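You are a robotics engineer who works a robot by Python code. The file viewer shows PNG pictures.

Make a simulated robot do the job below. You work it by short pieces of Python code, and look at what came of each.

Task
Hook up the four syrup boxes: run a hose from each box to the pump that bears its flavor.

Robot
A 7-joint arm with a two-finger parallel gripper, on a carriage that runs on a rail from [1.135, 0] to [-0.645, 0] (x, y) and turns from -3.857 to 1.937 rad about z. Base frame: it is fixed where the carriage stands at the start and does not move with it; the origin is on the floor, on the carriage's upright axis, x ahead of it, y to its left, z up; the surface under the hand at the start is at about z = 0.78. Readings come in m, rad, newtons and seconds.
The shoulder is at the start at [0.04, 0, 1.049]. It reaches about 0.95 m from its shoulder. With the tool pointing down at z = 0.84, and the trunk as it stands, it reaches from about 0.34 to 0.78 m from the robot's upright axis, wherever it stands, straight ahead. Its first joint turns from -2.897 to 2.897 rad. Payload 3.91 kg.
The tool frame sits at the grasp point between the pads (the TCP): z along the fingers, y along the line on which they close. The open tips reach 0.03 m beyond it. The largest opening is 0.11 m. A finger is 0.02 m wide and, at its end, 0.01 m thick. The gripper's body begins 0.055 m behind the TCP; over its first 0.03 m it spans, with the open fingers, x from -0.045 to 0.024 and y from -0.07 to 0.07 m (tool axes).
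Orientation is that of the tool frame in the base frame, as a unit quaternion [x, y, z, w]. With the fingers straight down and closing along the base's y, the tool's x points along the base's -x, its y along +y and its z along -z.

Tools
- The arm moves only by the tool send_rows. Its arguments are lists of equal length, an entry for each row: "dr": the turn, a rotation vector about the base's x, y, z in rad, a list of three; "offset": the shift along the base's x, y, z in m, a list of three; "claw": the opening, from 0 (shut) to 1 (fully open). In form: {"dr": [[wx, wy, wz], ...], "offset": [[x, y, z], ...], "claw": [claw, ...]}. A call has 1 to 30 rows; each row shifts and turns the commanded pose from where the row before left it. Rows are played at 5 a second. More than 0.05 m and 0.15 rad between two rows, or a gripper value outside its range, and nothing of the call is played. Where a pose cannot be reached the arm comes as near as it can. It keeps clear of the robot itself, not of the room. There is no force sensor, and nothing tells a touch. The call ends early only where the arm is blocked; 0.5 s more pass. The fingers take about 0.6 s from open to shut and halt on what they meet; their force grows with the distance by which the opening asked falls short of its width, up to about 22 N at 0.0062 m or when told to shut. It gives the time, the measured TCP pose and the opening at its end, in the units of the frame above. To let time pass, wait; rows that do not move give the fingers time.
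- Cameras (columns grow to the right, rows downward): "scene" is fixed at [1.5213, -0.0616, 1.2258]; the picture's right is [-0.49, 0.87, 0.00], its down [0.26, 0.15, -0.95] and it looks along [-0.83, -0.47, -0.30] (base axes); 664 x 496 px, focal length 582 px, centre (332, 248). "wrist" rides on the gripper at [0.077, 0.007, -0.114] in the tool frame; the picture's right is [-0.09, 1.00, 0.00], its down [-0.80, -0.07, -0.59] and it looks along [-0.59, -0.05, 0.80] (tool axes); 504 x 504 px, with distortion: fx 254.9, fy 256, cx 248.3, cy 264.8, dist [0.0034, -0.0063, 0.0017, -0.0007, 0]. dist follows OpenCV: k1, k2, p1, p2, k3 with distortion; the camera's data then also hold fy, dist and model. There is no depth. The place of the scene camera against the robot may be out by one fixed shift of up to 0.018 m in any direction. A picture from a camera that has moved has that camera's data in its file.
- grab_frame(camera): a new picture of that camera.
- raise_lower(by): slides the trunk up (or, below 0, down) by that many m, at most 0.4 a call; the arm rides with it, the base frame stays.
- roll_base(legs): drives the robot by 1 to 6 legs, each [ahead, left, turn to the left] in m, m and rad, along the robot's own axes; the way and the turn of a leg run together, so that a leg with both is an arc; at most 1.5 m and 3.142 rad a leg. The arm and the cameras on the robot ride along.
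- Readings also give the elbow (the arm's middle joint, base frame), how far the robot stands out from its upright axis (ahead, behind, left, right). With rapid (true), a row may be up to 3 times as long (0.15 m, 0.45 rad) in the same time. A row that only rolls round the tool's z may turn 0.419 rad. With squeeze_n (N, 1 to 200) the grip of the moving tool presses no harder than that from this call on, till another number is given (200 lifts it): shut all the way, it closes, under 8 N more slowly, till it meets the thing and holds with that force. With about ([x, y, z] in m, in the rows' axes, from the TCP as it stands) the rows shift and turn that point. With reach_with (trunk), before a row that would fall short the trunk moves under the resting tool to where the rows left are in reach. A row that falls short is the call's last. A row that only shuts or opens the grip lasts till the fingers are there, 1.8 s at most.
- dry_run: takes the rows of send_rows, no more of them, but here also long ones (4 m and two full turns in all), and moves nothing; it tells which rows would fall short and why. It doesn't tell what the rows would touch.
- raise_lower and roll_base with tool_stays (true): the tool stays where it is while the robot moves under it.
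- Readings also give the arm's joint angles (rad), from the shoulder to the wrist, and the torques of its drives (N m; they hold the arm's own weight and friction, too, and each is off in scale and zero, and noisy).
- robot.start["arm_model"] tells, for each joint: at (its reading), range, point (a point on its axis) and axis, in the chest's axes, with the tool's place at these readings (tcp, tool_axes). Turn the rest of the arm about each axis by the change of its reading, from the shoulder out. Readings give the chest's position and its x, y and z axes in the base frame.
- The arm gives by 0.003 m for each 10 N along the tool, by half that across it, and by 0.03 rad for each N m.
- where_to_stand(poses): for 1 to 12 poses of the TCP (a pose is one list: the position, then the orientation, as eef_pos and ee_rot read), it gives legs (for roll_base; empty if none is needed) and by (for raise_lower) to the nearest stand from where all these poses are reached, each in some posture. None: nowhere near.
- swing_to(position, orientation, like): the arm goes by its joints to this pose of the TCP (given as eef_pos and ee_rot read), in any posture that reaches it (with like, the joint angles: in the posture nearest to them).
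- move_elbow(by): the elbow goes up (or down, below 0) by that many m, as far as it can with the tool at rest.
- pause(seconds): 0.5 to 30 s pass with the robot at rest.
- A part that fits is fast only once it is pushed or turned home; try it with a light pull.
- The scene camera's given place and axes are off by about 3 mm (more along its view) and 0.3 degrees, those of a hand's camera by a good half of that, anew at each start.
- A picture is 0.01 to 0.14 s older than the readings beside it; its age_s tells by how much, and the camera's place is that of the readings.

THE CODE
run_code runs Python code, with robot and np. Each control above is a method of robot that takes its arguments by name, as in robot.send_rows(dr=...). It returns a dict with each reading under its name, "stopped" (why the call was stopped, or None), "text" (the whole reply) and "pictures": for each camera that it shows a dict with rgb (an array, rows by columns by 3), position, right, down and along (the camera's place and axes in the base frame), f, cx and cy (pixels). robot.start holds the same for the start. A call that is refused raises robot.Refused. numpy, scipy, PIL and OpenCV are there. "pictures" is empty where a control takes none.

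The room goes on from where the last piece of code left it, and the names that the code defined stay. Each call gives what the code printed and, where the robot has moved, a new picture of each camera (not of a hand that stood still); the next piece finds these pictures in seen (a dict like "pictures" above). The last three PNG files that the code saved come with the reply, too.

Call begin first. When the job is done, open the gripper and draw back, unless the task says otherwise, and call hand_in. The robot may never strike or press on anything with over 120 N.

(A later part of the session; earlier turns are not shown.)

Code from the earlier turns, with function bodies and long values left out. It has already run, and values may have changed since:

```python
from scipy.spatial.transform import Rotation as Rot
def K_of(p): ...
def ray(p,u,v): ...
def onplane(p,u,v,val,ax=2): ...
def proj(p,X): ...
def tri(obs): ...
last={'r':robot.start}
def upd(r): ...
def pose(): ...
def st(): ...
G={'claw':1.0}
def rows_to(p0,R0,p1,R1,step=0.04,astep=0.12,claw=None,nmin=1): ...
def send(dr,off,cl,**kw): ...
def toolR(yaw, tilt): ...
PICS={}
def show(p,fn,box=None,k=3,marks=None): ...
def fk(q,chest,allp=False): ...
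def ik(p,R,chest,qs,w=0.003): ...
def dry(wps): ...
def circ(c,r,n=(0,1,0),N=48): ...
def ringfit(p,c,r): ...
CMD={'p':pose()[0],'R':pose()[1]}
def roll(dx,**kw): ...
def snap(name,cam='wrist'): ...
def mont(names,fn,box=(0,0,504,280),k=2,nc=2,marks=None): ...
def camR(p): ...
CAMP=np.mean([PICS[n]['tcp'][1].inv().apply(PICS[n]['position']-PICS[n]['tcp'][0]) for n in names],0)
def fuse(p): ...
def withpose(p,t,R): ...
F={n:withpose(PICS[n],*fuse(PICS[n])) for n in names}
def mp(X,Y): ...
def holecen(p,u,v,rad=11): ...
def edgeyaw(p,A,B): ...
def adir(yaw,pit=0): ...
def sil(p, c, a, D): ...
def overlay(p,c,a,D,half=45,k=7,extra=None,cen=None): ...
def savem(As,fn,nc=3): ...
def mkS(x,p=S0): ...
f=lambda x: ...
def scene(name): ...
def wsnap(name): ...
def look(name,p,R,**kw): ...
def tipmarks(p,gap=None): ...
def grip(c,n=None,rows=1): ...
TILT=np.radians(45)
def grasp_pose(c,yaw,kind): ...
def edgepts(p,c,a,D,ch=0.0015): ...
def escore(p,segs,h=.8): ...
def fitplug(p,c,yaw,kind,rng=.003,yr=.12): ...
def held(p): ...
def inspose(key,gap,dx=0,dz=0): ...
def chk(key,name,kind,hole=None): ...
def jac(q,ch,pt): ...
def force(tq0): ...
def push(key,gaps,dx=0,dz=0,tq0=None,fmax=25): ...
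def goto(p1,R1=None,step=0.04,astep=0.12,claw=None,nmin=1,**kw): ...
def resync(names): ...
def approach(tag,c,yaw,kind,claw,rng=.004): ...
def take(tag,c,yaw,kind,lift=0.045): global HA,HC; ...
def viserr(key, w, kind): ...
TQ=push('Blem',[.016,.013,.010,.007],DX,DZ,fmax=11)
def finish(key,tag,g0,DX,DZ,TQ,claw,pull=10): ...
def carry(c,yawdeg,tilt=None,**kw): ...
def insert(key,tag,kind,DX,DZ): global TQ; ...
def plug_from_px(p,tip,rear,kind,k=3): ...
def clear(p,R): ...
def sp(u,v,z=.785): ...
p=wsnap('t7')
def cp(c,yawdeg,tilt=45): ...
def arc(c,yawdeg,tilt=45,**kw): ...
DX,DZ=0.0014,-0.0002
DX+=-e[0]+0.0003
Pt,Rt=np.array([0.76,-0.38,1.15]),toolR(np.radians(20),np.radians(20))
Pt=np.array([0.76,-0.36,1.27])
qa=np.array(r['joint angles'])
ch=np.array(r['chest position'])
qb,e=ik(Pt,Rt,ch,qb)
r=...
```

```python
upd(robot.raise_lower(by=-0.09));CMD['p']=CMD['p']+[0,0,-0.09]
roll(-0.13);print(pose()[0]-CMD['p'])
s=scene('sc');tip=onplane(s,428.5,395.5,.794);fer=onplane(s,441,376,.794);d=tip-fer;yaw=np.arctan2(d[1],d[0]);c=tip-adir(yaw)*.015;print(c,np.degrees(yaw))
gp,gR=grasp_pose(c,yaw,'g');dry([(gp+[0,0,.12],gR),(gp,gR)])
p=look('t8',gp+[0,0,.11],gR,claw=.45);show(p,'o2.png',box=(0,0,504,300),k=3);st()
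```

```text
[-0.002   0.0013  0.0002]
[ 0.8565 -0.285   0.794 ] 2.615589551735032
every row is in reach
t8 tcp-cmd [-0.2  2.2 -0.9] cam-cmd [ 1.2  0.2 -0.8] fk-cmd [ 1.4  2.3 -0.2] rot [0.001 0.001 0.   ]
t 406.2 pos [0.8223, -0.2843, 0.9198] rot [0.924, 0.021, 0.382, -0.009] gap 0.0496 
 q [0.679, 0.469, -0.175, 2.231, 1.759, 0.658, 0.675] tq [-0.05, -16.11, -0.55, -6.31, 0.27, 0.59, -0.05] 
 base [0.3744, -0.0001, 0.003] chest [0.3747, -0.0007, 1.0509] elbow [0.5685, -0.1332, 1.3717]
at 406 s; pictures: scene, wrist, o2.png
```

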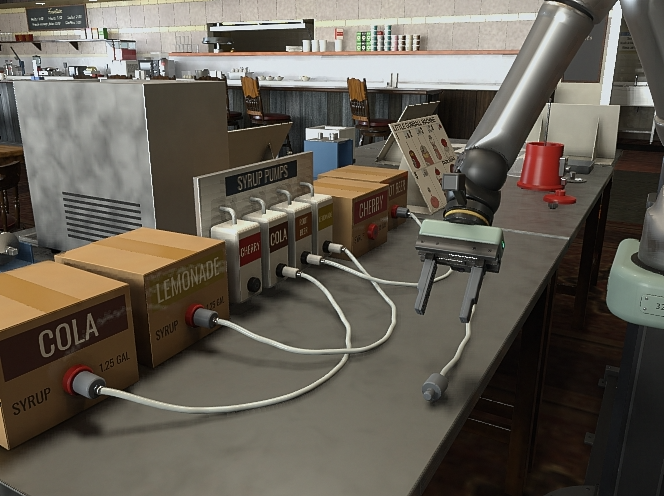

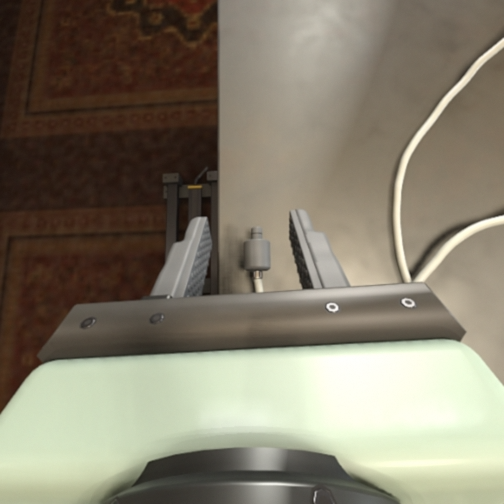

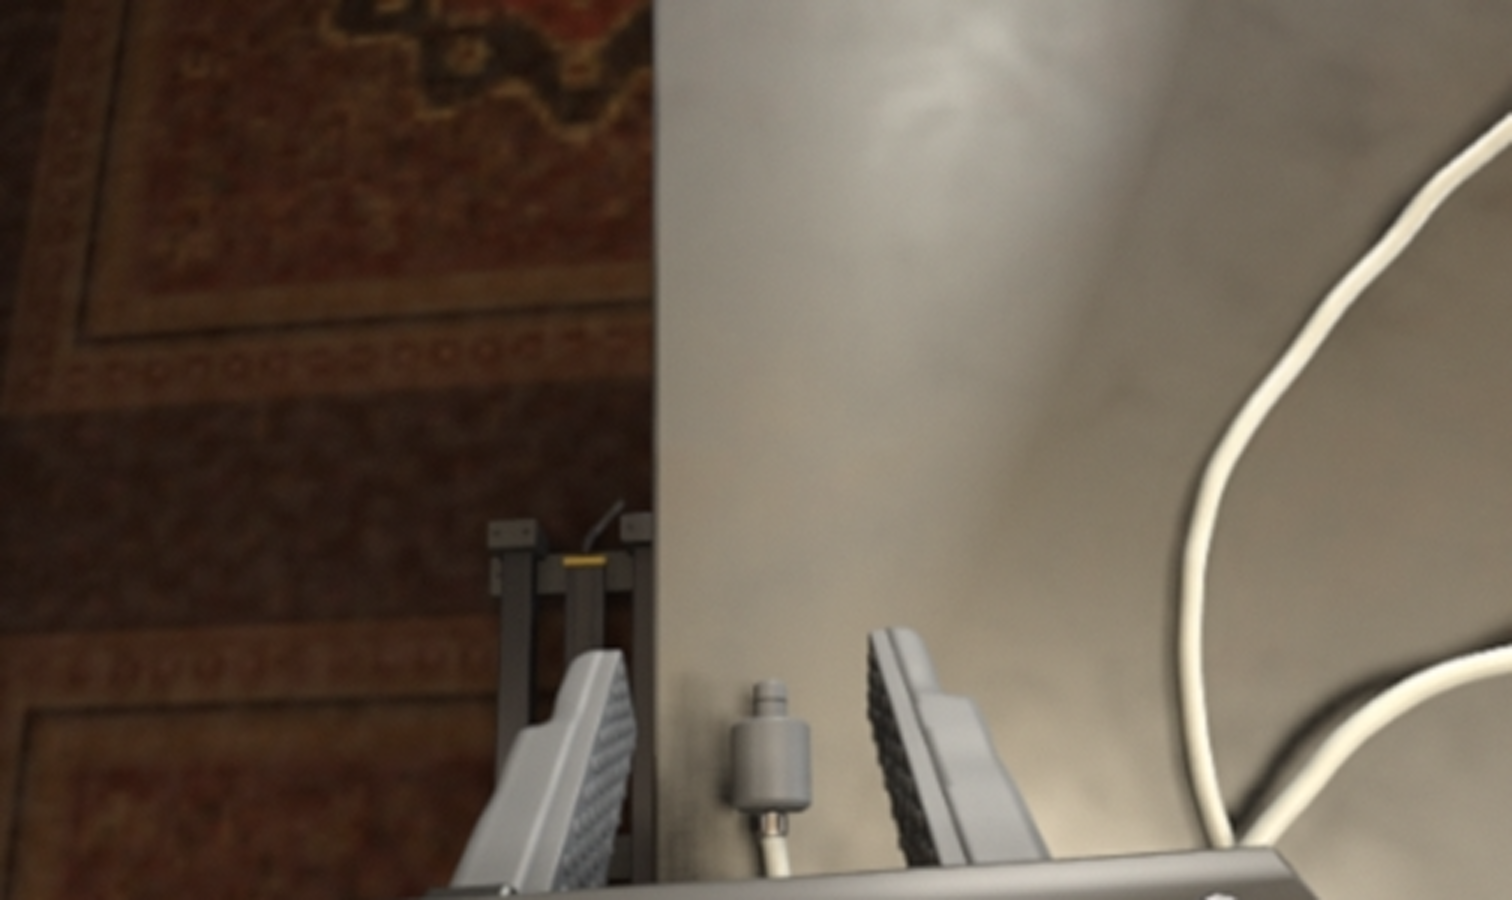

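```python
c,yaw=plug_from_px(F['t8'],(769,681),(774,825),'g')
c,yaw=approach('gC',c,yaw,'g',0.42,rng=.003)
take('gC',c,yaw,'g',lift=0.015)
carry([0.93,-0.33,0.81],-12)
roll(0.18)
carry([1.185,-0.385,0.81],-10)
```

```text
fit [ 0.8615 -0.2851  0.794 ] 1.4 moved [0.4 0.5 0.4]
gC0 tcp-cmd [1.  1.2 0.6] cam-cmd [ 1.2  1.3 -0.9] fk-cmd [ 2.4  1.9 -0.1] rot [ 0.006  0.004 -0.003]
fit [ 0.8616 -0.2858  0.794 ] 0.2 moved [ 0.1 -0.7 -0.7]
gC1 tcp-cmd [-0.3  1.4  0.6] cam-cmd [ 1.4 -0.3  0.1] fk-cmd [2.2 1.4 0.4] rot [0.005 0.001 0.001]
fit [ 0.8614 -0.2856  0.794 ] -1.0 moved [-0.2  0.2 -0.7]
resync mm [1.4 1.2 0.2]
t 408.9 pos [0.8272, -0.2845, 0.8413] rot [0.924, 0.001, 0.382, -0.003] gap 0.0465 
 q [0.658, 0.679, -0.175, 2.215, 2.056, 0.721, 0.405] tq [0.05, -18.45, -0.68, -4.52, 0.12, 0.67, -0.04] 
 base [0.3739, -0.0043, -0.007] chest [0.3747, -0.0007, 1.0509] elbow [0.6202, -0.1704, 1.3209]
gC2 tcp-cmd [-1.9 -0.3  1.4] cam-cmd [-0.7 -1.2  1.4] fk-cmd [-0.3 -0.2  1.3] rot [ 0.006  0.001 -0.002]
gap 0.0264
gC3 tcp-cmd [-1.9 -0.3  1.6] cam-cmd [-0.7 -1.2  1.6] fk-cmd [-0.2  0.5  1.2] rot [ 0.006  0.001 -0.002]
fit [ 0.8619 -0.286   0.794 ] 1.3 moved [ 0.5 -0.4  1.3]
HC [0.0119 0.0001 0.0374] [0.7077 0.     0.7053]
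gC4 tcp-cmd [-0.6  0.9 -0.1] cam-cmd [ 0.1 -1.5  0.1] fk-cmd [0.5 0.3 1. ] rot [ 0.006  0.001 -0.002]
at 420 s; pictures: scene, wrist, o.png, o1.png
```

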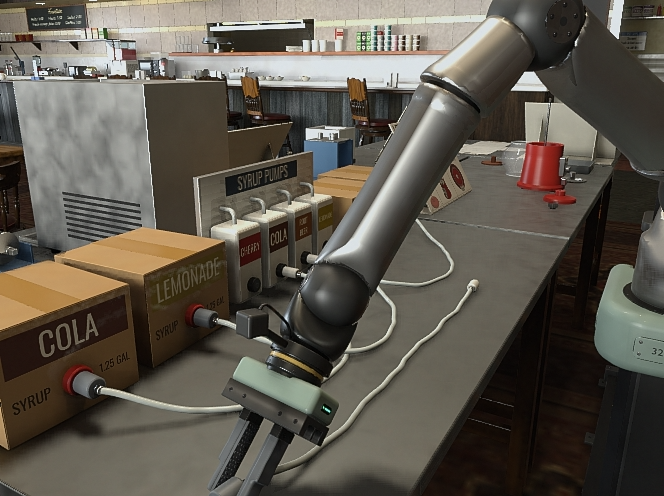

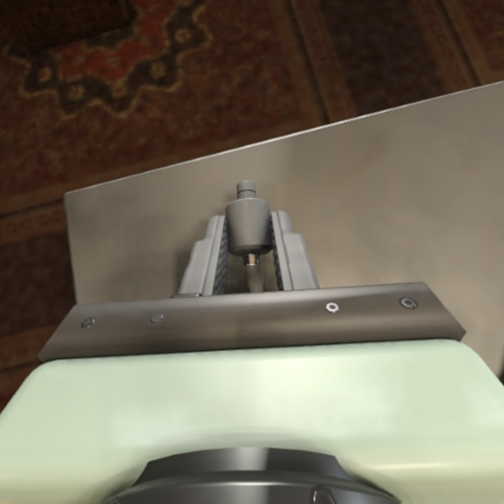

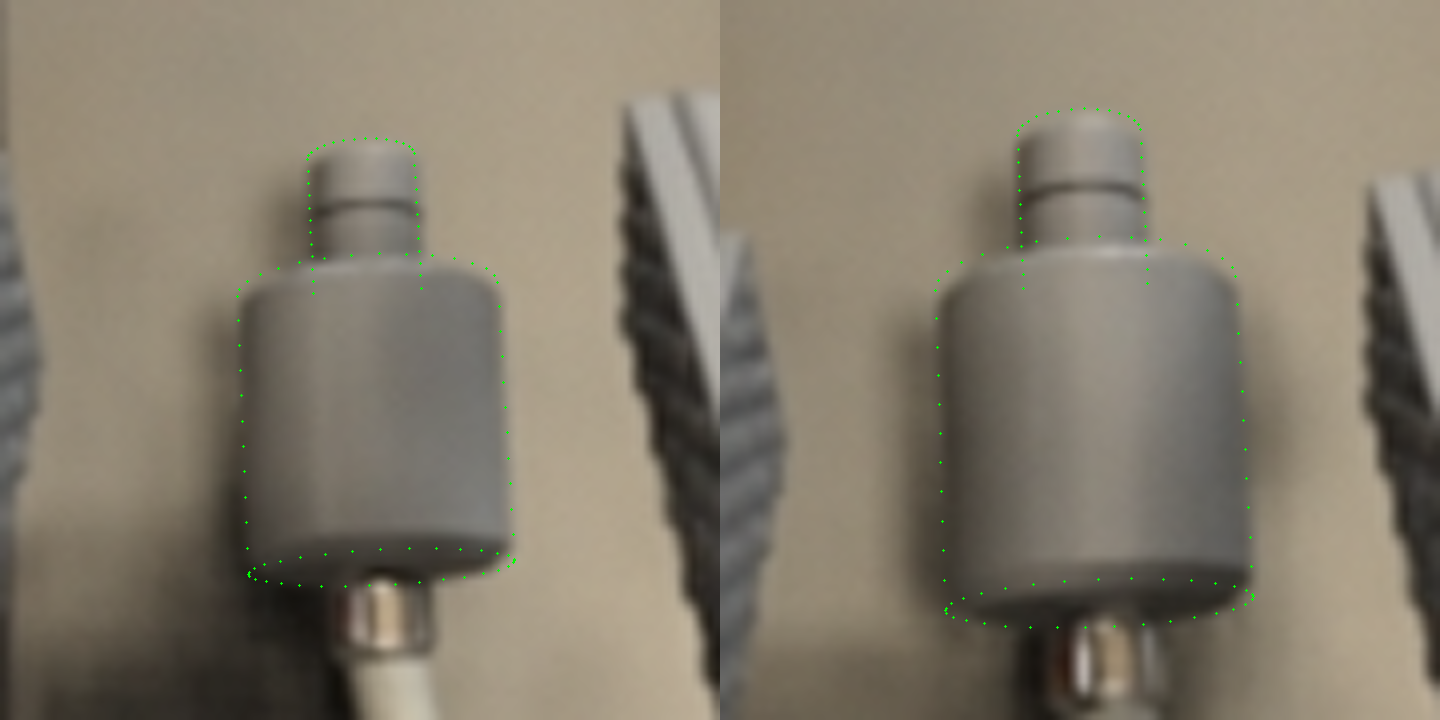

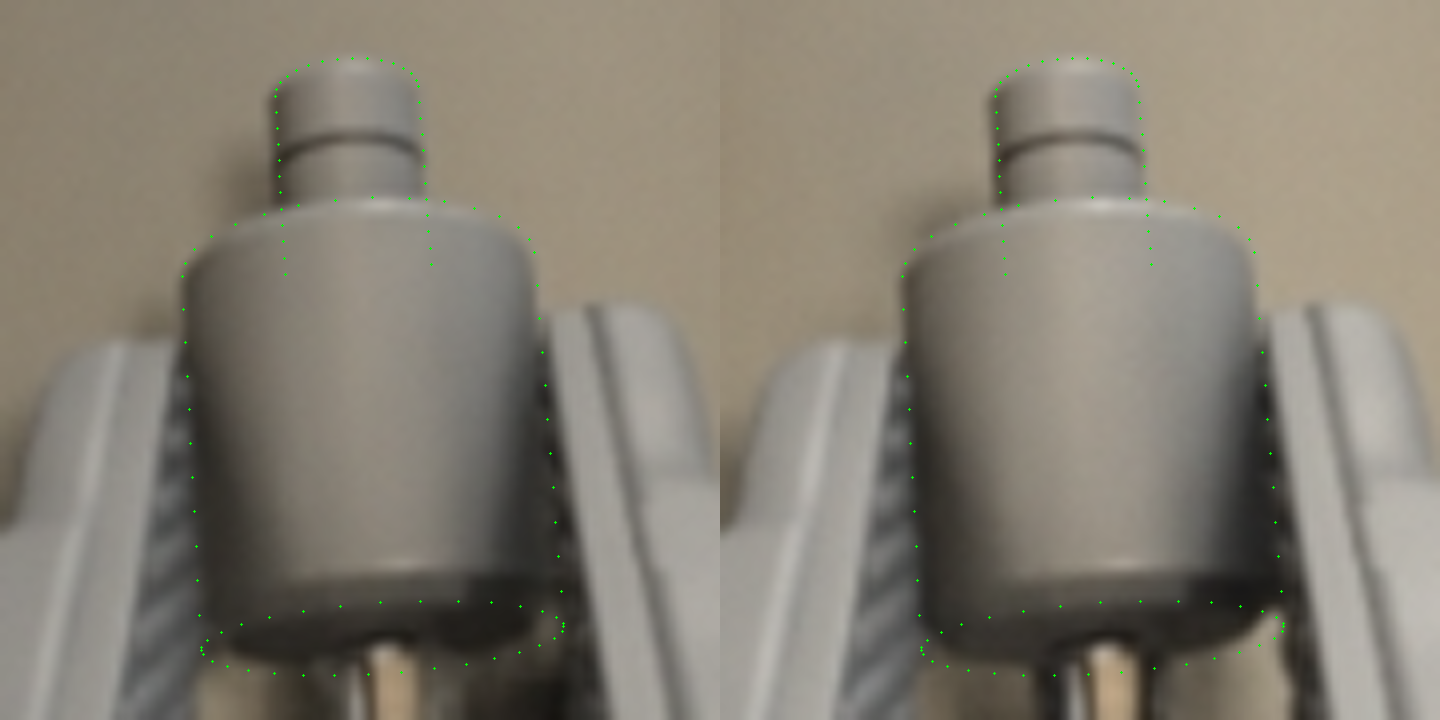

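```python
carry([1.18,-0.385,0.7945],-10,step=.005)
grip(0.42,rows=2)
goto(CMD['p']+[0,0,.06],step=.02);st()
goto([0.95,-0.42,1.0],toolR(np.radians(10),np.radians(10)));st()
goto([0.82,-0.44,1.02],toolR(np.radians(90),0))
roll(-0.3)
goto([0.53,-0.38,0.96],toolR(np.radians(180),np.radians(25)),claw=.3);upd(robot.pause(seconds=.5))
p=wsnap('t9');show(p,'o2.png',box=(0,0,504,300),k=3);st()
```

```text
gap 0.0464
t 422.9 pos [1.1431, -0.3785, 0.8723] rot [0.921, -0.079, 0.381, 0.03] gap 0.0464 
 q [0.7, 0.801, -0.016, 1.716, 1.777, 0.393, 0.955] tq [-0.3, -22.87, 0.1, -7.7, 0.12, 0.44, -0.03] 
 base [0.5535, -0.0007, -0.001] chest [0.5534, 0.0001, 1.0504] elbow [0.8214, -0.1932, 1.2893]
t 424.5 pos [0.9477, -0.4195, 1.0005] rot [0.992, 0.086, 0.087, -0.01] gap 0.0464 
 q [0.536, 0.541, -0.529, 1.665, 0.517, 0.993, 1.691] tq [-0.46, -18.4, -2.38, -9.51, 0.02, 0.03, -0.02] 
 base [0.5535, -0.0007, -0.001] chest [0.5535, -0.0, 1.0504] elbow [0.7755, -0.1313, 1.3587]
t9 tcp-cmd [2.4 0.3 1.2] cam-cmd [ 1.9 -0.3  0.6] fk-cmd [2.2 1.5 1. ] rot [-0.009  0.003 -0.002]
t 433.8 pos [0.5325, -0.3797, 0.9612] rot [0.002, 0.976, -0.004, -0.218] gap 0.0325 
 q [0.745, 0.501, -0.134, 1.833, -0.305, 1.115, -0.696] tq [-0.06, -17.98, -0.82, -7.85, -0.41, 0.34, -0.06] 
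 base [0.2489, 0.0008, -0.003] chest [0.2486, 0.0003, 1.0513] elbow [0.4447, -0.1488, 1.368]
at 434 s; pictures: scene, wrist, o2.png
```

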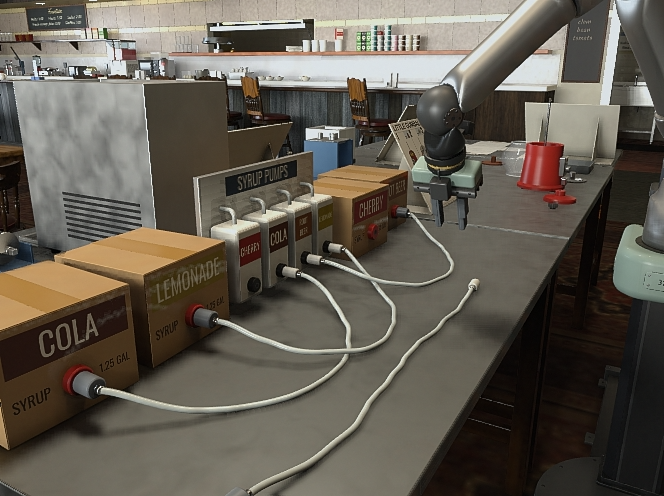

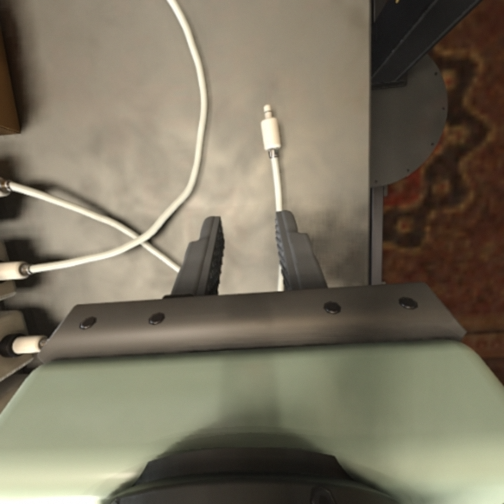

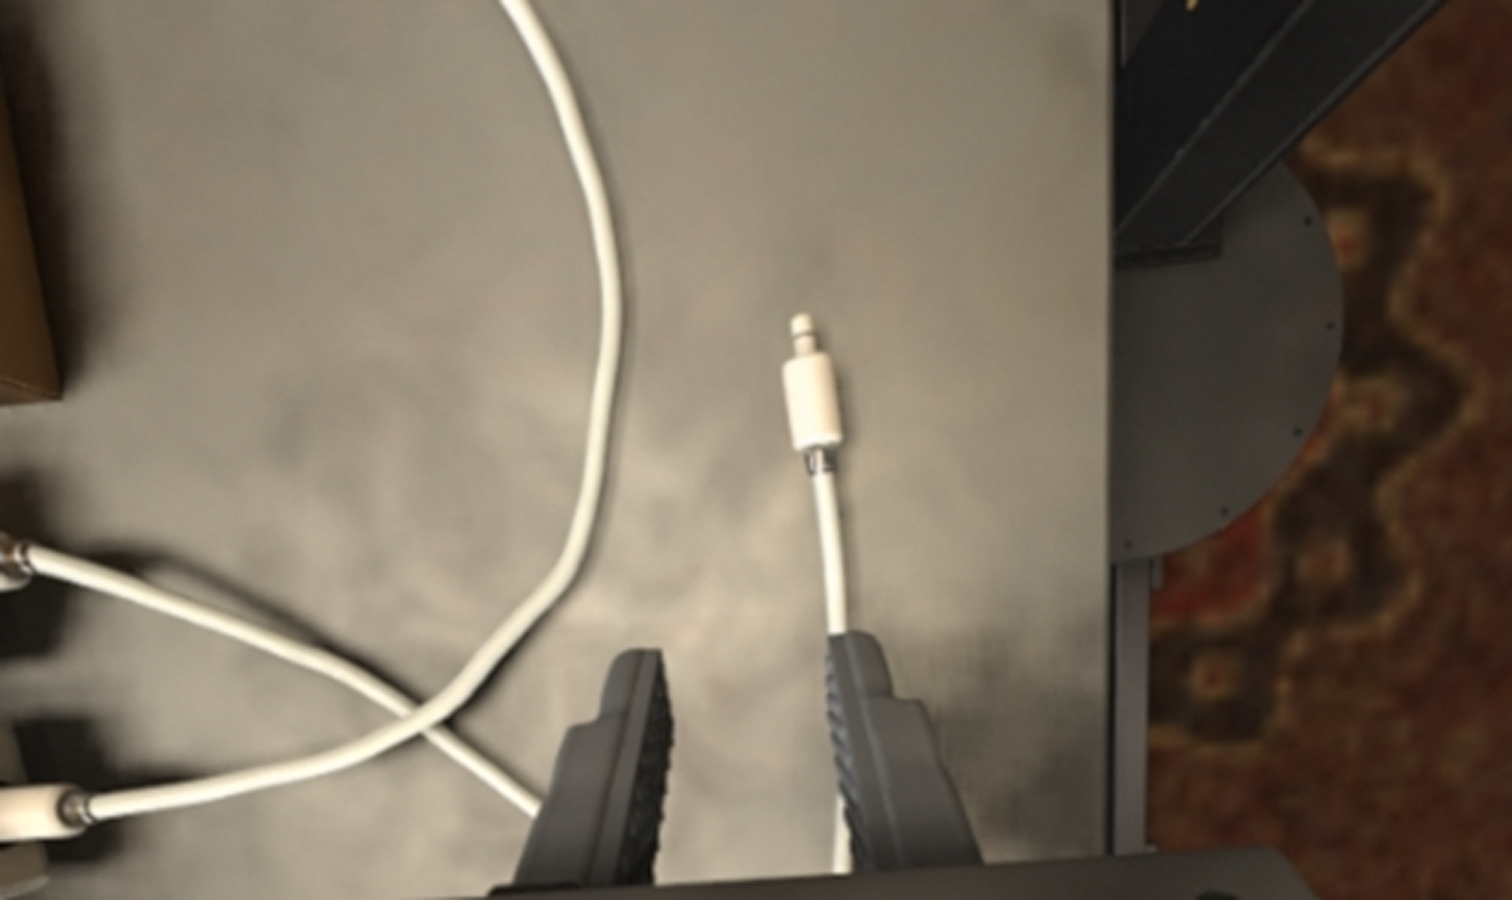

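```python
c,yaw=plug_from_px(F['t9'],(802,313),(820,463),'w')
resync(['t9'])
gp,gR=grasp_pose(c,yaw,'w');dry([(gp+[0,0,.06],gR),(gp,gR)])
c,yaw=approach('wC',c,yaw,'w',0.28,rng=.003)
```

```text
fit [ 0.4109 -0.3557  0.7895] -175.1 moved [-0.5  0.9  0.7]
resync mm [2.3 0.6 1. ]
every row is in reach
wC0 tcp-cmd [-1.9 -0.5 -1.6] cam-cmd [ 0.  -1.4 -0.3] fk-cmd [-0.9 -0.3 -0.6] rot [-0.007 -0.003  0.008]
fit [ 0.4104 -0.3556  0.7895] -174.6 moved [ 0.5 -0.1  0.3]
wC1 tcp-cmd [-2.8 -0.7  1.3] cam-cmd [-0.4 -0.1 -0.6] fk-cmd [-1.5  0.7  0.4] rot [-0.007 -0.001  0.004]
fit [ 0.4104 -0.3557  0.7895] -174.9 moved [ 0.   0.1 -0.2]
resync mm [-1.2 -0.3 -0.2]
t 437.0 pos [0.4415, -0.3531, 0.8414] rot [-0.044, 0.923, -0.022, -0.382] gap 0.0302 
 q [0.637, 0.756, -0.248, 2.032, -0.574, 0.946, -0.483] tq [-0.07, -19.04, -1.68, -4.07, -0.42, 0.69, -0.06] 
 base [0.2489, 0.0008, -0.003] chest [0.2486, 0.0003, 1.0513] elbow [0.5143, -0.1782, 1.3025]
at 437 s; pictures: scene, wrist, o.png
```

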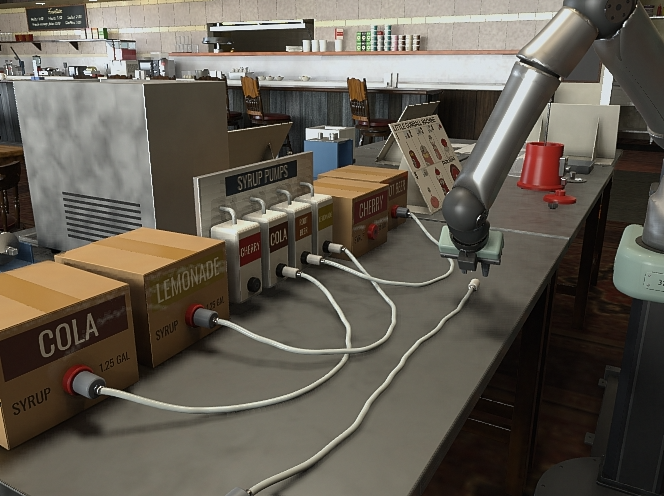

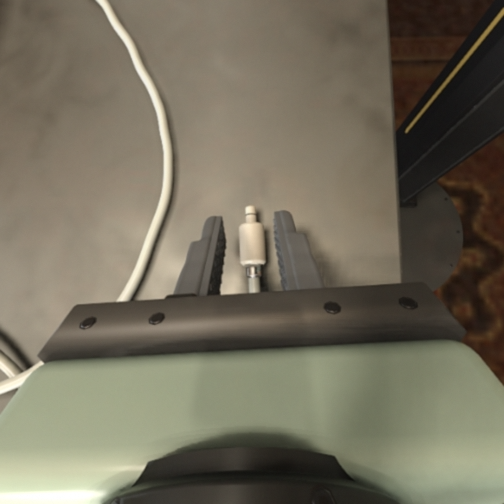

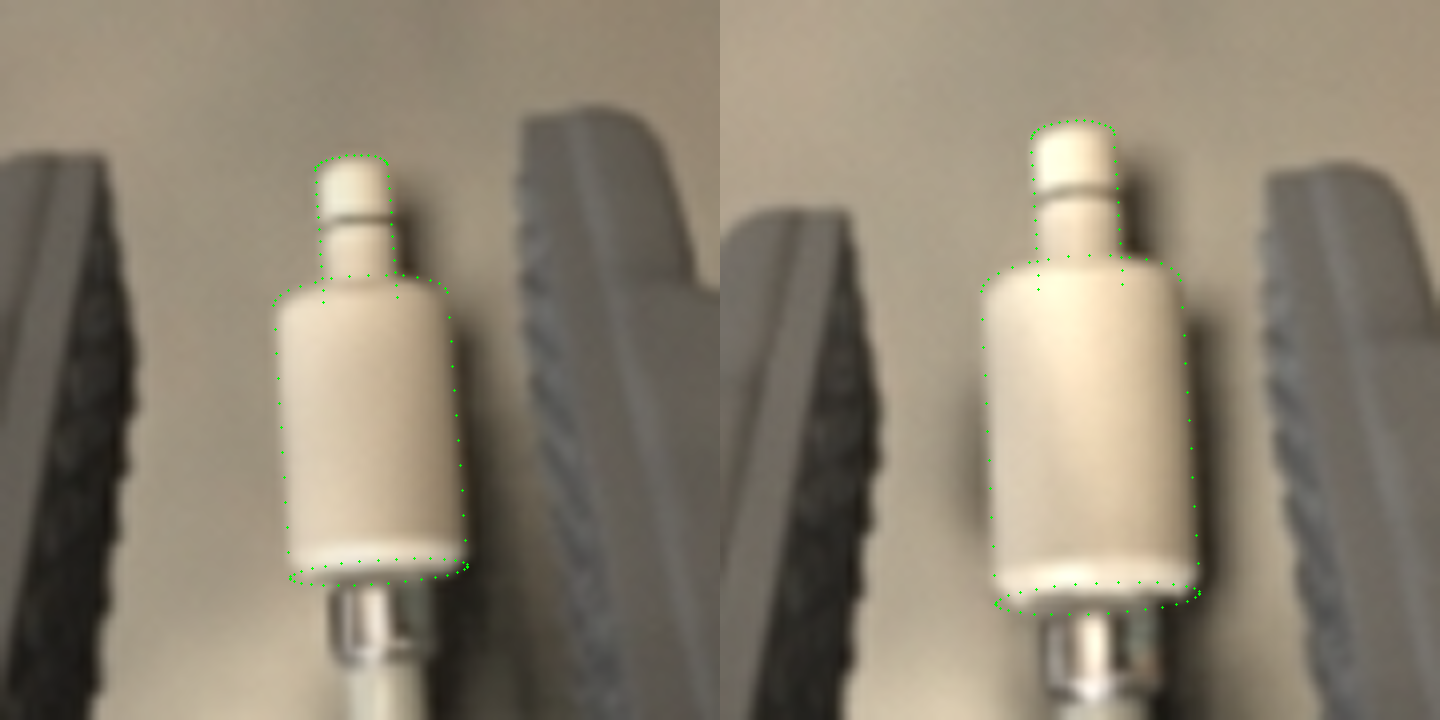

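```python
take('wC',c,yaw,'w')
carry([0.47,-0.42,0.95],195)
carry([0.54,-0.55,0.96],215)
roll(0.2,tool_stays=True);print(pose()[0]-CMD['p'])
carry([0.64,-0.61,0.93],240,step=.012)
carry([0.725,-0.63,0.895],265,step=.01);st()
```

```text
wC2 tcp-cmd [-1.7 -0.3  0.5] cam-cmd [ 0.1  0.  -0.4] fk-cmd [0.9 0.6 0. ] rot [-0.006  0.001  0.001]
gap 0.0176
wC3 tcp-cmd [-1.7 -0.3  0.5] cam-cmd [ 0.1  0.  -0.4] fk-cmd [0.9 0.6 0. ] rot [-0.006  0.001  0.001]
fit [ 0.4103 -0.3559  0.7895] -174.5 moved [0.1 0.2 0.2]
HC [0.009  0.0001 0.0381] [0.7067 0.     0.7075]
wC4 tcp-cmd [ 1.2  0.7 -1. ] cam-cmd [ 0.5 -1.1 -1.7] fk-cmd [ 1.3  0.6 -0.7] rot [-0.006  0.001  0.001]
[-0.0029  0.0002 -0.0003]
t 456.6 pos [0.7253, -0.5962, 0.9155] rot [-0.626, 0.679, -0.263, -0.278] gap 0.0176 
 q [0.764, 0.716, -0.4, 1.819, -1.621, 0.185, -0.922] tq [0.37, -20.52, -2.52, -8.03, -0.17, 0.39, -0.05] 
 base [0.4445, 0.0031, -0.002] chest [0.4481, 0.0004, 1.0501] elbow [0.6764, -0.2043, 1.3138]
at 457 s; pictures: scene, wrist, o1.png
```

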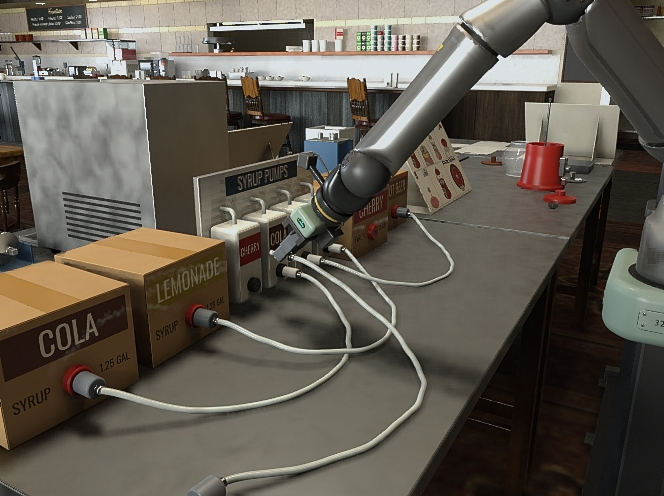

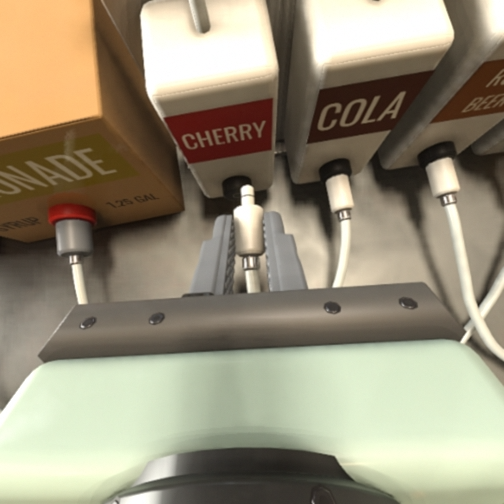

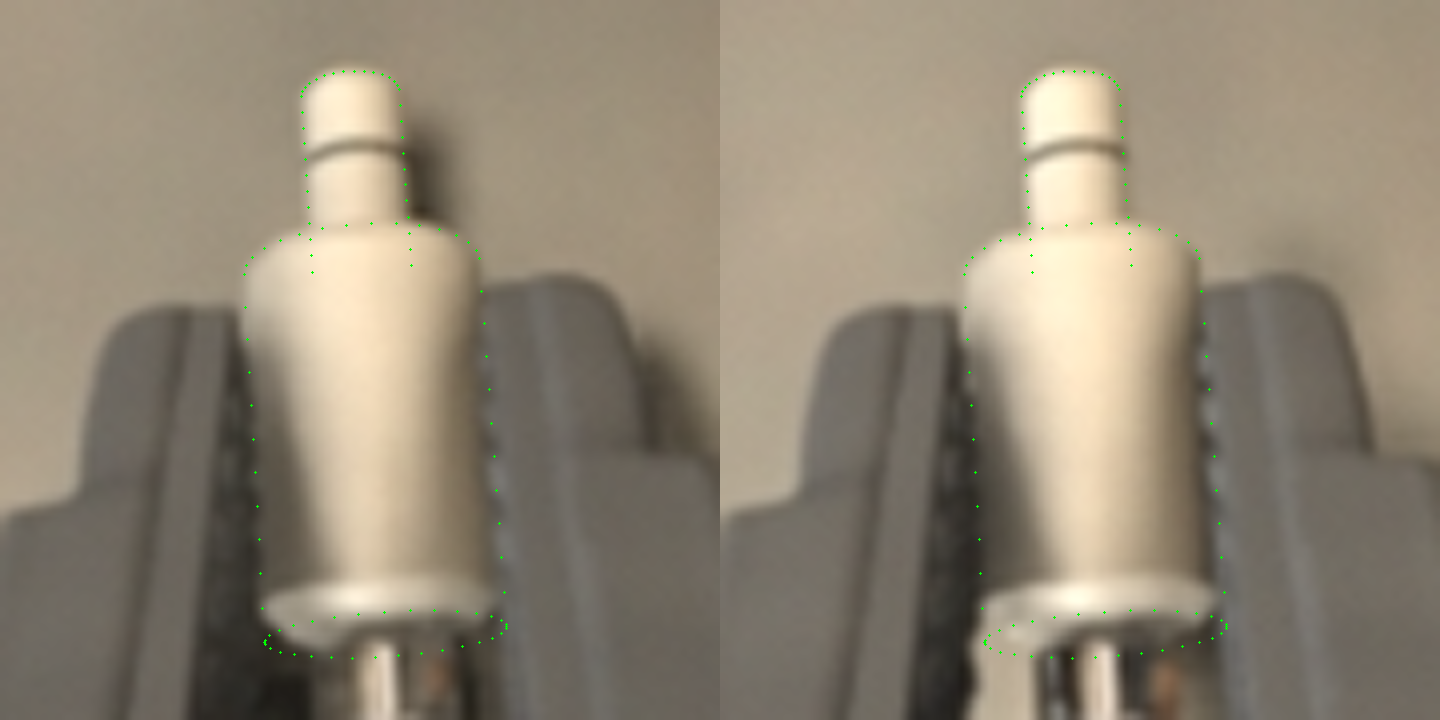

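```python
clear(*inspose('Pcherry',0))
goto(*inspose('Pcherry',0.036,dz=0.025),step=.008)
w=look('jC00',*inspose('Pcherry',0.036),step=.006);print(viserr('Pcherry',w,'w'));resync(['jC00'])
goto(*inspose('Pcherry',0.028),step=.004)
w,s=chk('Pcherry','jC0','w');e=viserr('Pcherry',w,'w');print(e);st()
```

```text
clearance {'lem': np.float64(0.057), 'pumps': np.float64(0.05)}
jC00 tcp-cmd [-4.5 -1.1 -1.3] cam-cmd [-3.5  0.1  0.2] fk-cmd [ 0.8  1.5 -1.8] rot [-0.004 -0.006  0.008]
hole px [240.2 159.7] pred [242.2 157.7] hole seen along/left mm -1.3 1.4
(np.float64(-0.0029954732343050448), np.float64(-0.0008009860935063173), np.float64(0.03494747137961829))
resync mm [-2.3  0.3 -0.9]
jC0 tcp-cmd [-2.5 -0.7  0.6] cam-cmd [-2.4 -0.3  0. ] fk-cmd [2.5 0.7 0.2] rot [-0.004 -0.006  0.008]
face gap mm 27.9 tip left/up mm -0.0 0.5 axis err [0.6 0.2] tq [-0.06, -22.6, -1.28, -7.43, -0.23, 0.65, -0.05]
hole px [244.  171.8] pred [245.3 170.2] hole seen along/left mm -1.1 0.9
(np.float64(-0.0009576008910753268), np.float64(0.0004830866858075433), np.float64(0.026846777963106416))
t 461.4 pos [0.7278, -0.6108, 0.8516] rot [0.655, -0.651, 0.275, 0.269] gap 0.0176 
 q [0.972, 0.824, -0.157, 1.775, -2.152, 0.29, -0.539] tq [-0.06, -22.6, -1.28, -7.43, -0.23, 0.65, -0.05] 
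 base [0.4445, 0.0031, -0.002] chest [0.4482, 0.0004, 1.0501] elbow [0.6528, -0.2597, 1.2838]
at 461 s; pictures: scene, wrist, o.png
```

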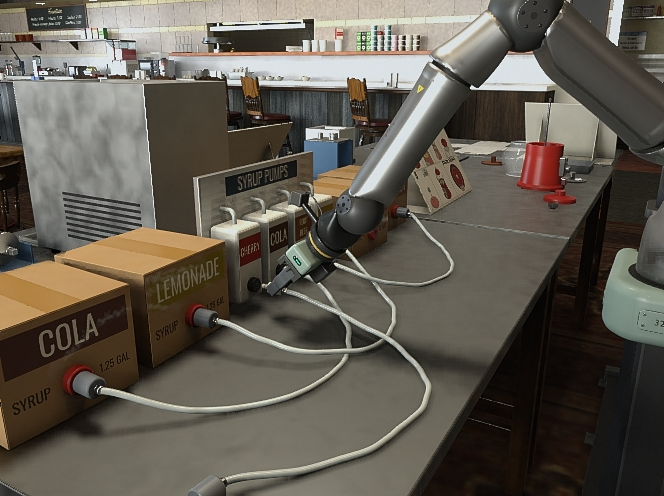

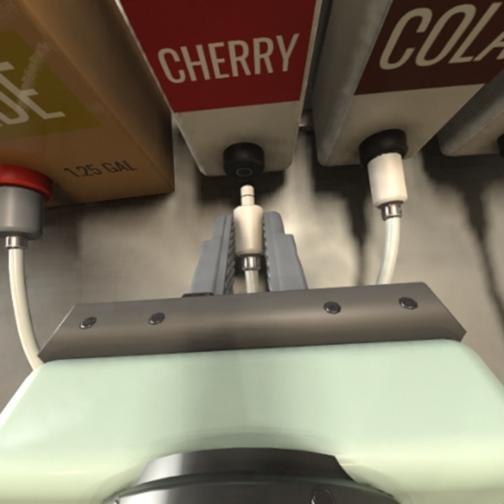

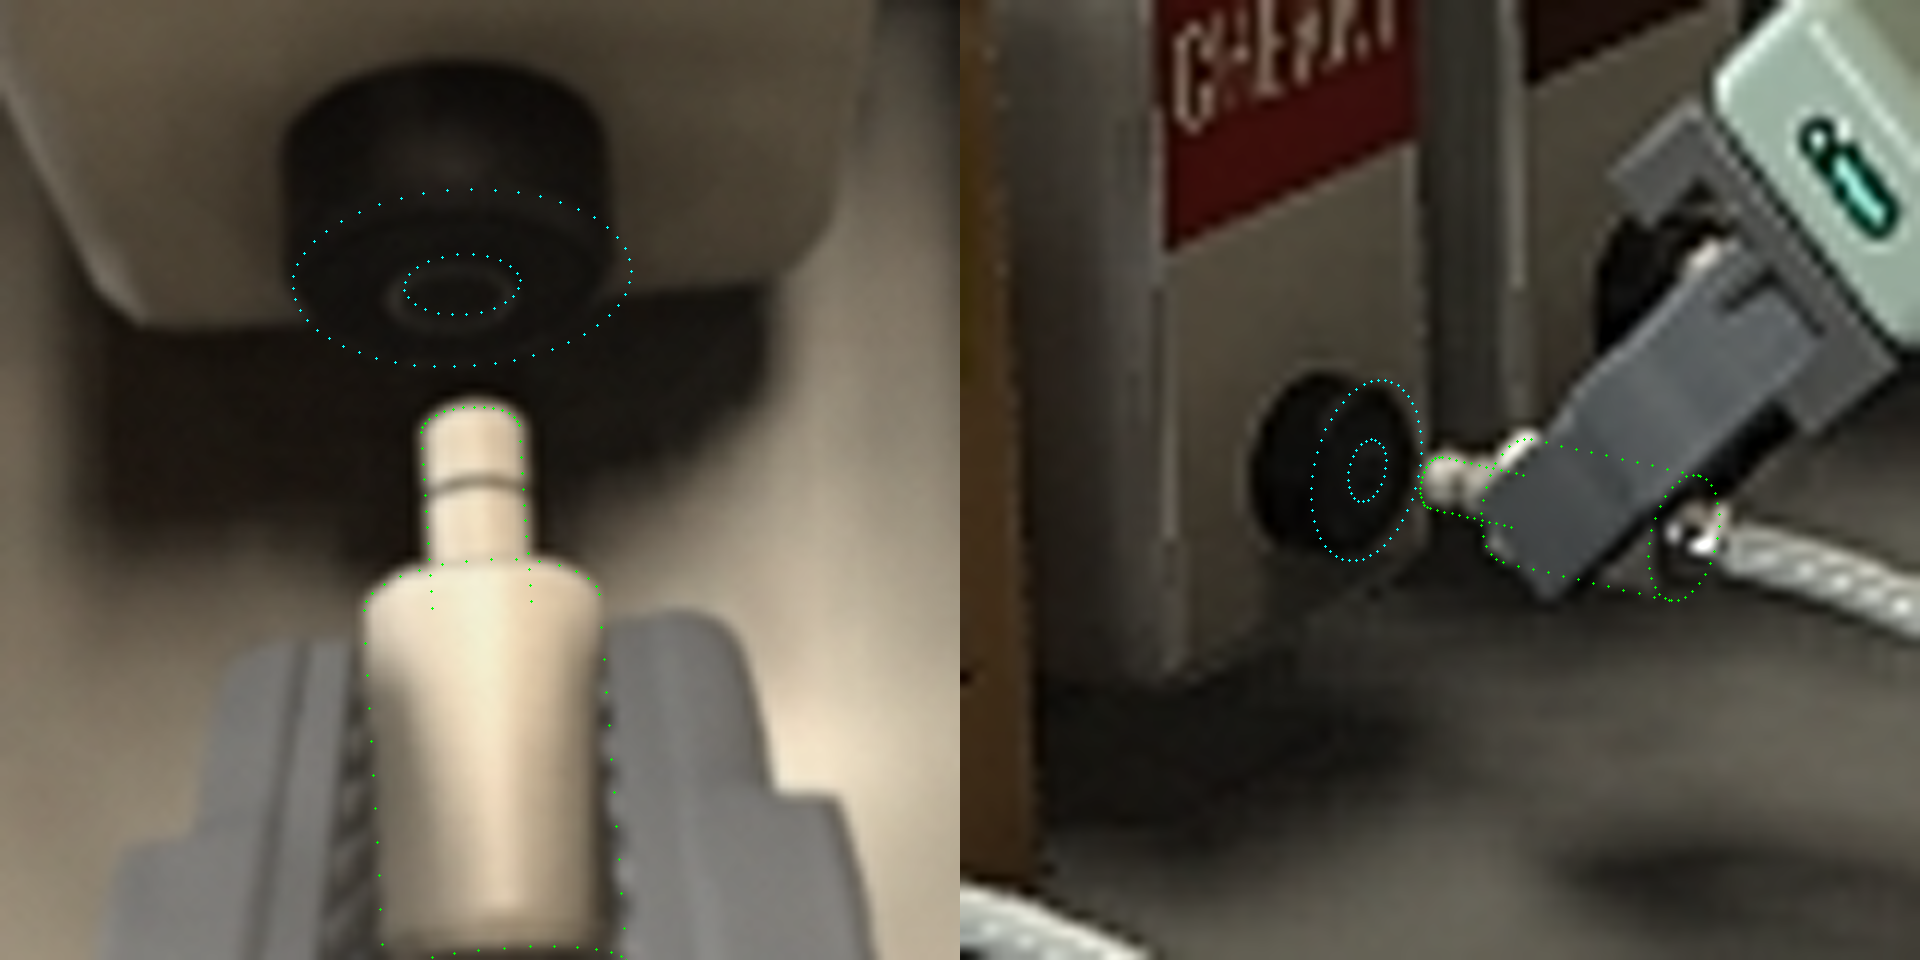

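```python
DX,DZ=0.0010,-0.0008
w,s=insert('Pcherry','jC','w',DX,DZ)
```

```text
cmd 16.0 meas 16.1 left 2.4 up -1.3  F along 1.5 left 0.1 up -1.0 0.0176
cmd 13.0 meas 13.8 left 1.7 up -0.9  F along 2.1 left -0.1 up -1.5 0.0176
cmd 10.0 meas 11.7 left 1.7 up -1.6  F along 5.2 left 1.1 up -1.7 0.0176
cmd 7.0 meas 8.4 left 2.0 up -1.5  F along 3.5 left -0.5 up 0.7 0.0176
cmd 4.0 meas 6.8 left 1.2 up -1.4  F along 8.6 left 0.6 up -1.3 0.0176
cmd 2.0 meas 6.1 left 2.7 up -0.6  F along 13.9 left 2.3 up -2.5 0.0176
cmd 0.0 meas 4.9 left 2.7 up 0.2  F along 18.4 left 2.2 up -3.4 0.0176
cmd -2.0 meas 2.2 left 2.1 up -0.0  F along 13.0 left 0.6 up -3.4 0.0176
cmd -3.0 meas 1.5 left 2.2 up -0.8  F along 12.4 left 1.4 up -2.5 0.0176
cmd -4.0 meas 1.2 left 2.3 up -0.8  F along 20.4 left 3.0 up -5.2 0.0176
cmd -5.0 meas 1.2 left 2.4 up -0.6  F along 19.1 left 3.0 up -4.7 0.0176
cmd -6.0 meas 1.8 left 2.5 up -1.0  F along 21.5 left 2.4 up -4.8 0.0176
cmd -7.0 meas 2.0 left 2.5 up -1.2  F along 26.2 left 4.7 up -6.7 0.0176
jC3 tcp-cmd [-1.5  6.9  0.3] cam-cmd [-1.1  7.3  0.2] fk-cmd [ 3.9 10.6 -0.7] rot [ 0.008 -0.006  0.008]
face gap mm 1.6 tip left/up mm 2.1 -1.2 axis err [ 0.6 -0.5] tq [4.1, -24.96, -4.31, -15.96, -0.57, 2.24, -0.08]
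at 471 s; pictures: scene, wrist, o.png
```

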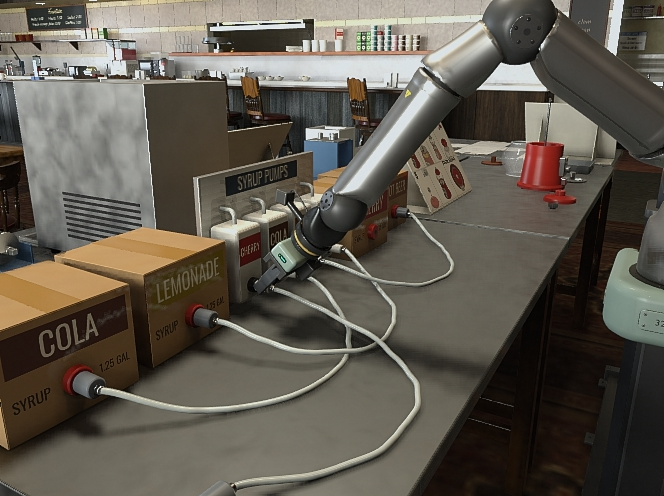

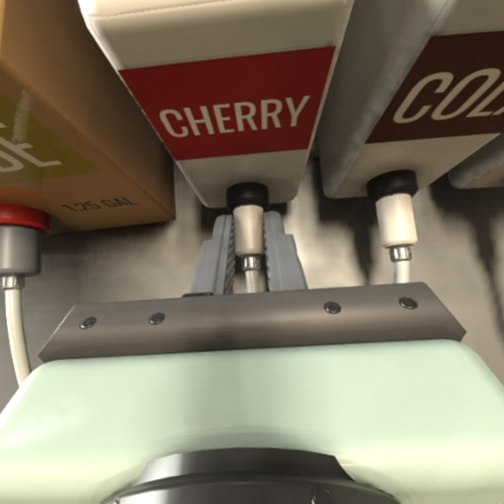

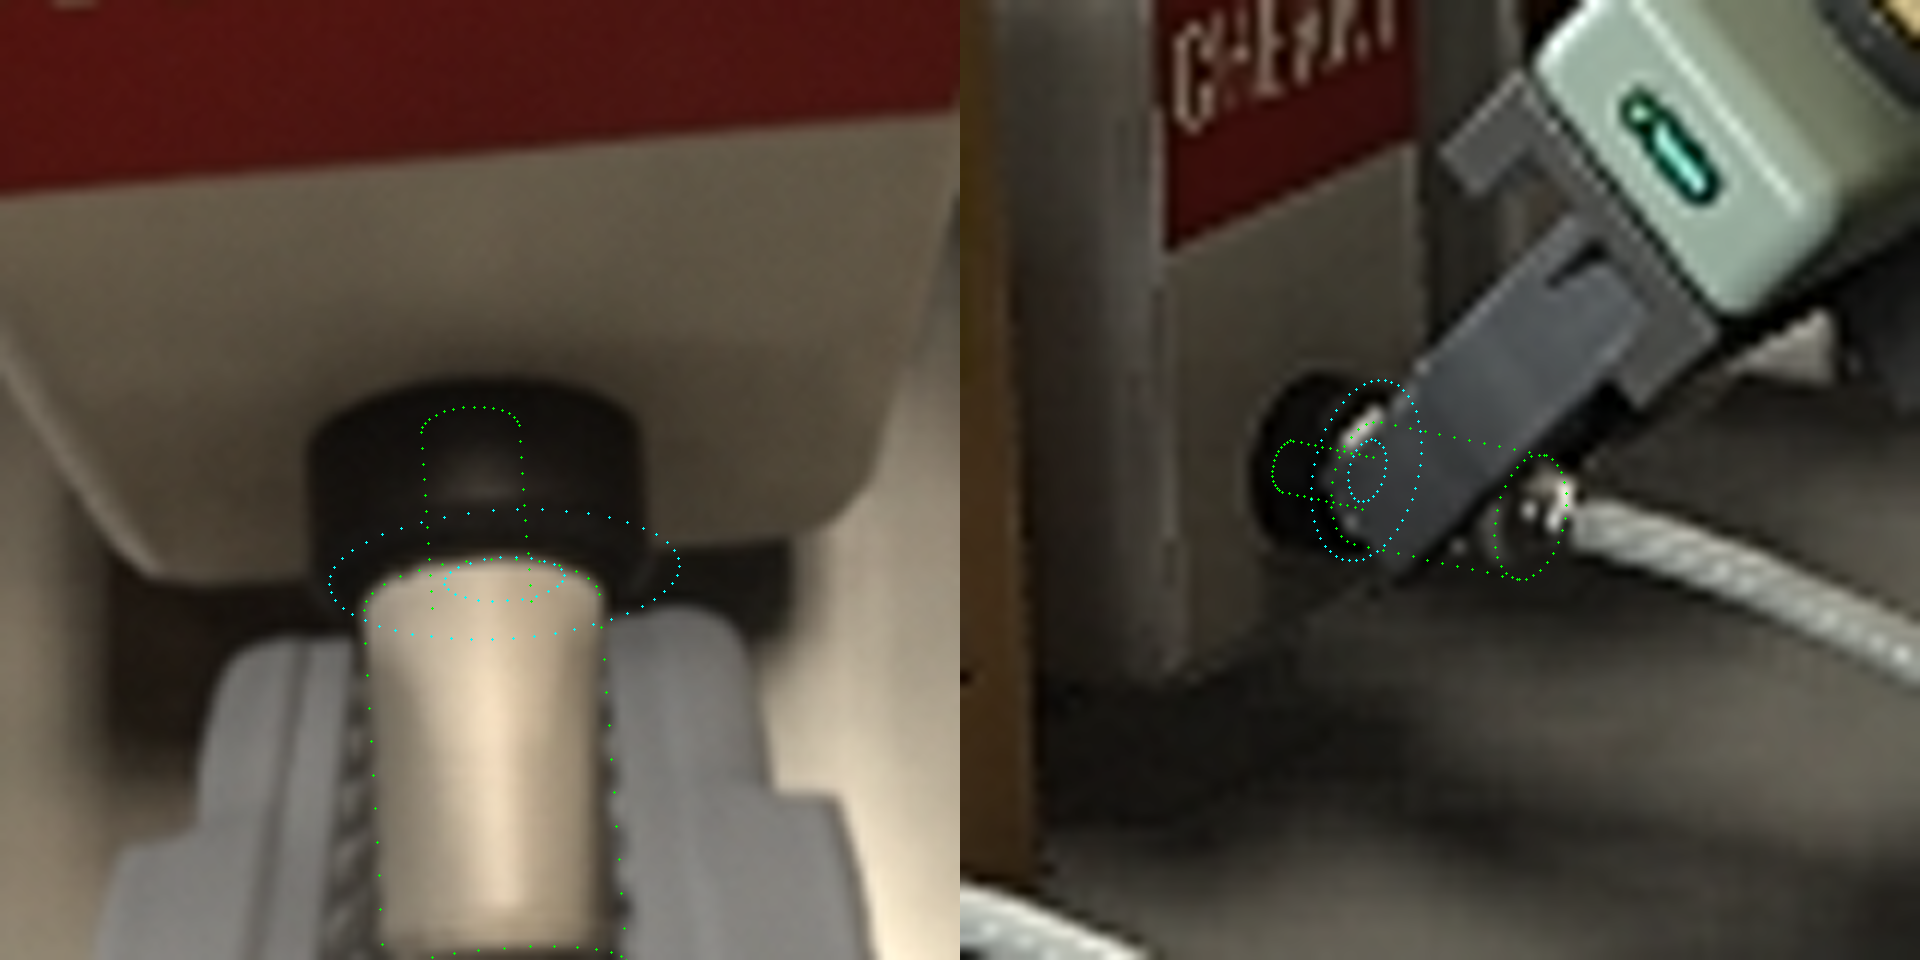

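```python
finish('Pcherry','jC',G['g'],DX,DZ,TQ,0.28)
def snap(name,cam='wrist'):
    r=robot.grab_frame(camera=cam); p=r['pictures'][cam]
    r=last['r'];p['tcp']=pose();ch=np.array(r['chest position']);t,R=fk(np.array(r['joint angles']),np.zeros(3));Rc=Rot.from_matrix(np.array(r['chest axes']).T)
    p['fk']=(ch+Rc.apply(t),Rc*R);p['cmd']=(CMD['p'].copy(),CMD['R']);p['gap']=r['finger_gap'];PICS[name]=p
    pc=p['position']-p['tcp'][1].apply(CAMP)
    print(name,'tcp-cmd',((p['tcp'][0]-CMD['p'])*1e3).round(1),'cam-cmd',((pc-CMD['p'])*1e3).round(1),'fk-cmd',((p['fk'][0]-CMD['p'])*1e3).round(1))
    return p
goto(CMD['p']+[0.02,0.05,0.05],toolR(np.radians(245),TILT))
goto([0.76,-0.47,1.02],toolR(np.radians(180),np.radians(10)),claw=0.45);print(last['r']['joint angles'])
assert last['r']['joint angles'][5]>0
goto([0.70,-0.47,1.02],toolR(np.radians(90),0))
roll(0.28)
goto([1.1,-0.39,0.96],toolR(np.radians(-10),np.radians(35)));upd(robot.pause(seconds=.5))
p=wsnap('t10');show(p,'o2.png',box=(0,0,504,300),k=3);st()
```

```text
jC4 tcp-cmd [-1.5  6.9  0.3] cam-cmd [-1.1  7.3  0.2] fk-cmd [ 3.9 10.6 -0.7] rot [ 0.008 -0.006  0.008]
cmd -4.0 meas 1.7 left 1.7 up -1.3  F along 16.1 left 1.8 up -3.1 0.0176
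cmd -1.0 meas 1.5 left 1.5 up -1.0  F along 5.4 left -0.3 up -0.6 0.0176
cmd 0.5 meas 1.2 left 1.6 up -0.5  F along 3.1 left -1.1 up 1.3 0.0176
cmd 2.0 meas 1.4 left 1.4 up -1.0  F along -0.9 left -1.4 up 2.5 0.0176
cmd 3.5 meas 1.7 left 2.0 up 0.1  F along -7.5 left -2.5 up 4.7 0.0176
cmd 5.0 meas 1.8 left 2.1 up -0.3  F along -10.1 left -3.6 up 5.4 0.0176
jC5 tcp-cmd [-1.8 -4.8 -0.2] cam-cmd [-3.  -4.7  0.2] fk-cmd [ 2.5 -1.7  0.8] rot [-0.003 -0.009  0.011]
cmd -3.5 meas 1.0 left 1.5 up -0.7  F along 16.3 left 2.8 up -1.9 0.0176
gap 0.0307
jC6 tcp-cmd [-3.1 -0.3  0.3] cam-cmd [-3.  -0.4  0.9] fk-cmd [1.4 1.6 0.2] rot [-0.    -0.011  0.007]
[0.937, 0.531, -0.066, 1.534, -0.136, 1.162, -0.942]
t10 tcp-cmd [ 0.  -0.3  1.2] cam-cmd [ 1.3 -1.2  1.1] fk-cmd [0.2 0.6 1.6]
t 491.1 pos [1.1, -0.3903, 0.9612] rot [0.95, -0.077, 0.303, 0.021] gap 0.0496 
 q [0.777, 0.408, -0.304, 2.086, 1.241, 0.621, 1.229] tq [-0.06, -16.03, -0.93, -8.13, 0.29, 0.22, -0.07] 
 base [0.7268, 0.0012, -0.004] chest [0.7242, 0.0001, 1.0528] elbow [0.8862, -0.1368, 1.3864]
at 491 s; pictures: scene, wrist, o.png, o2.png
```

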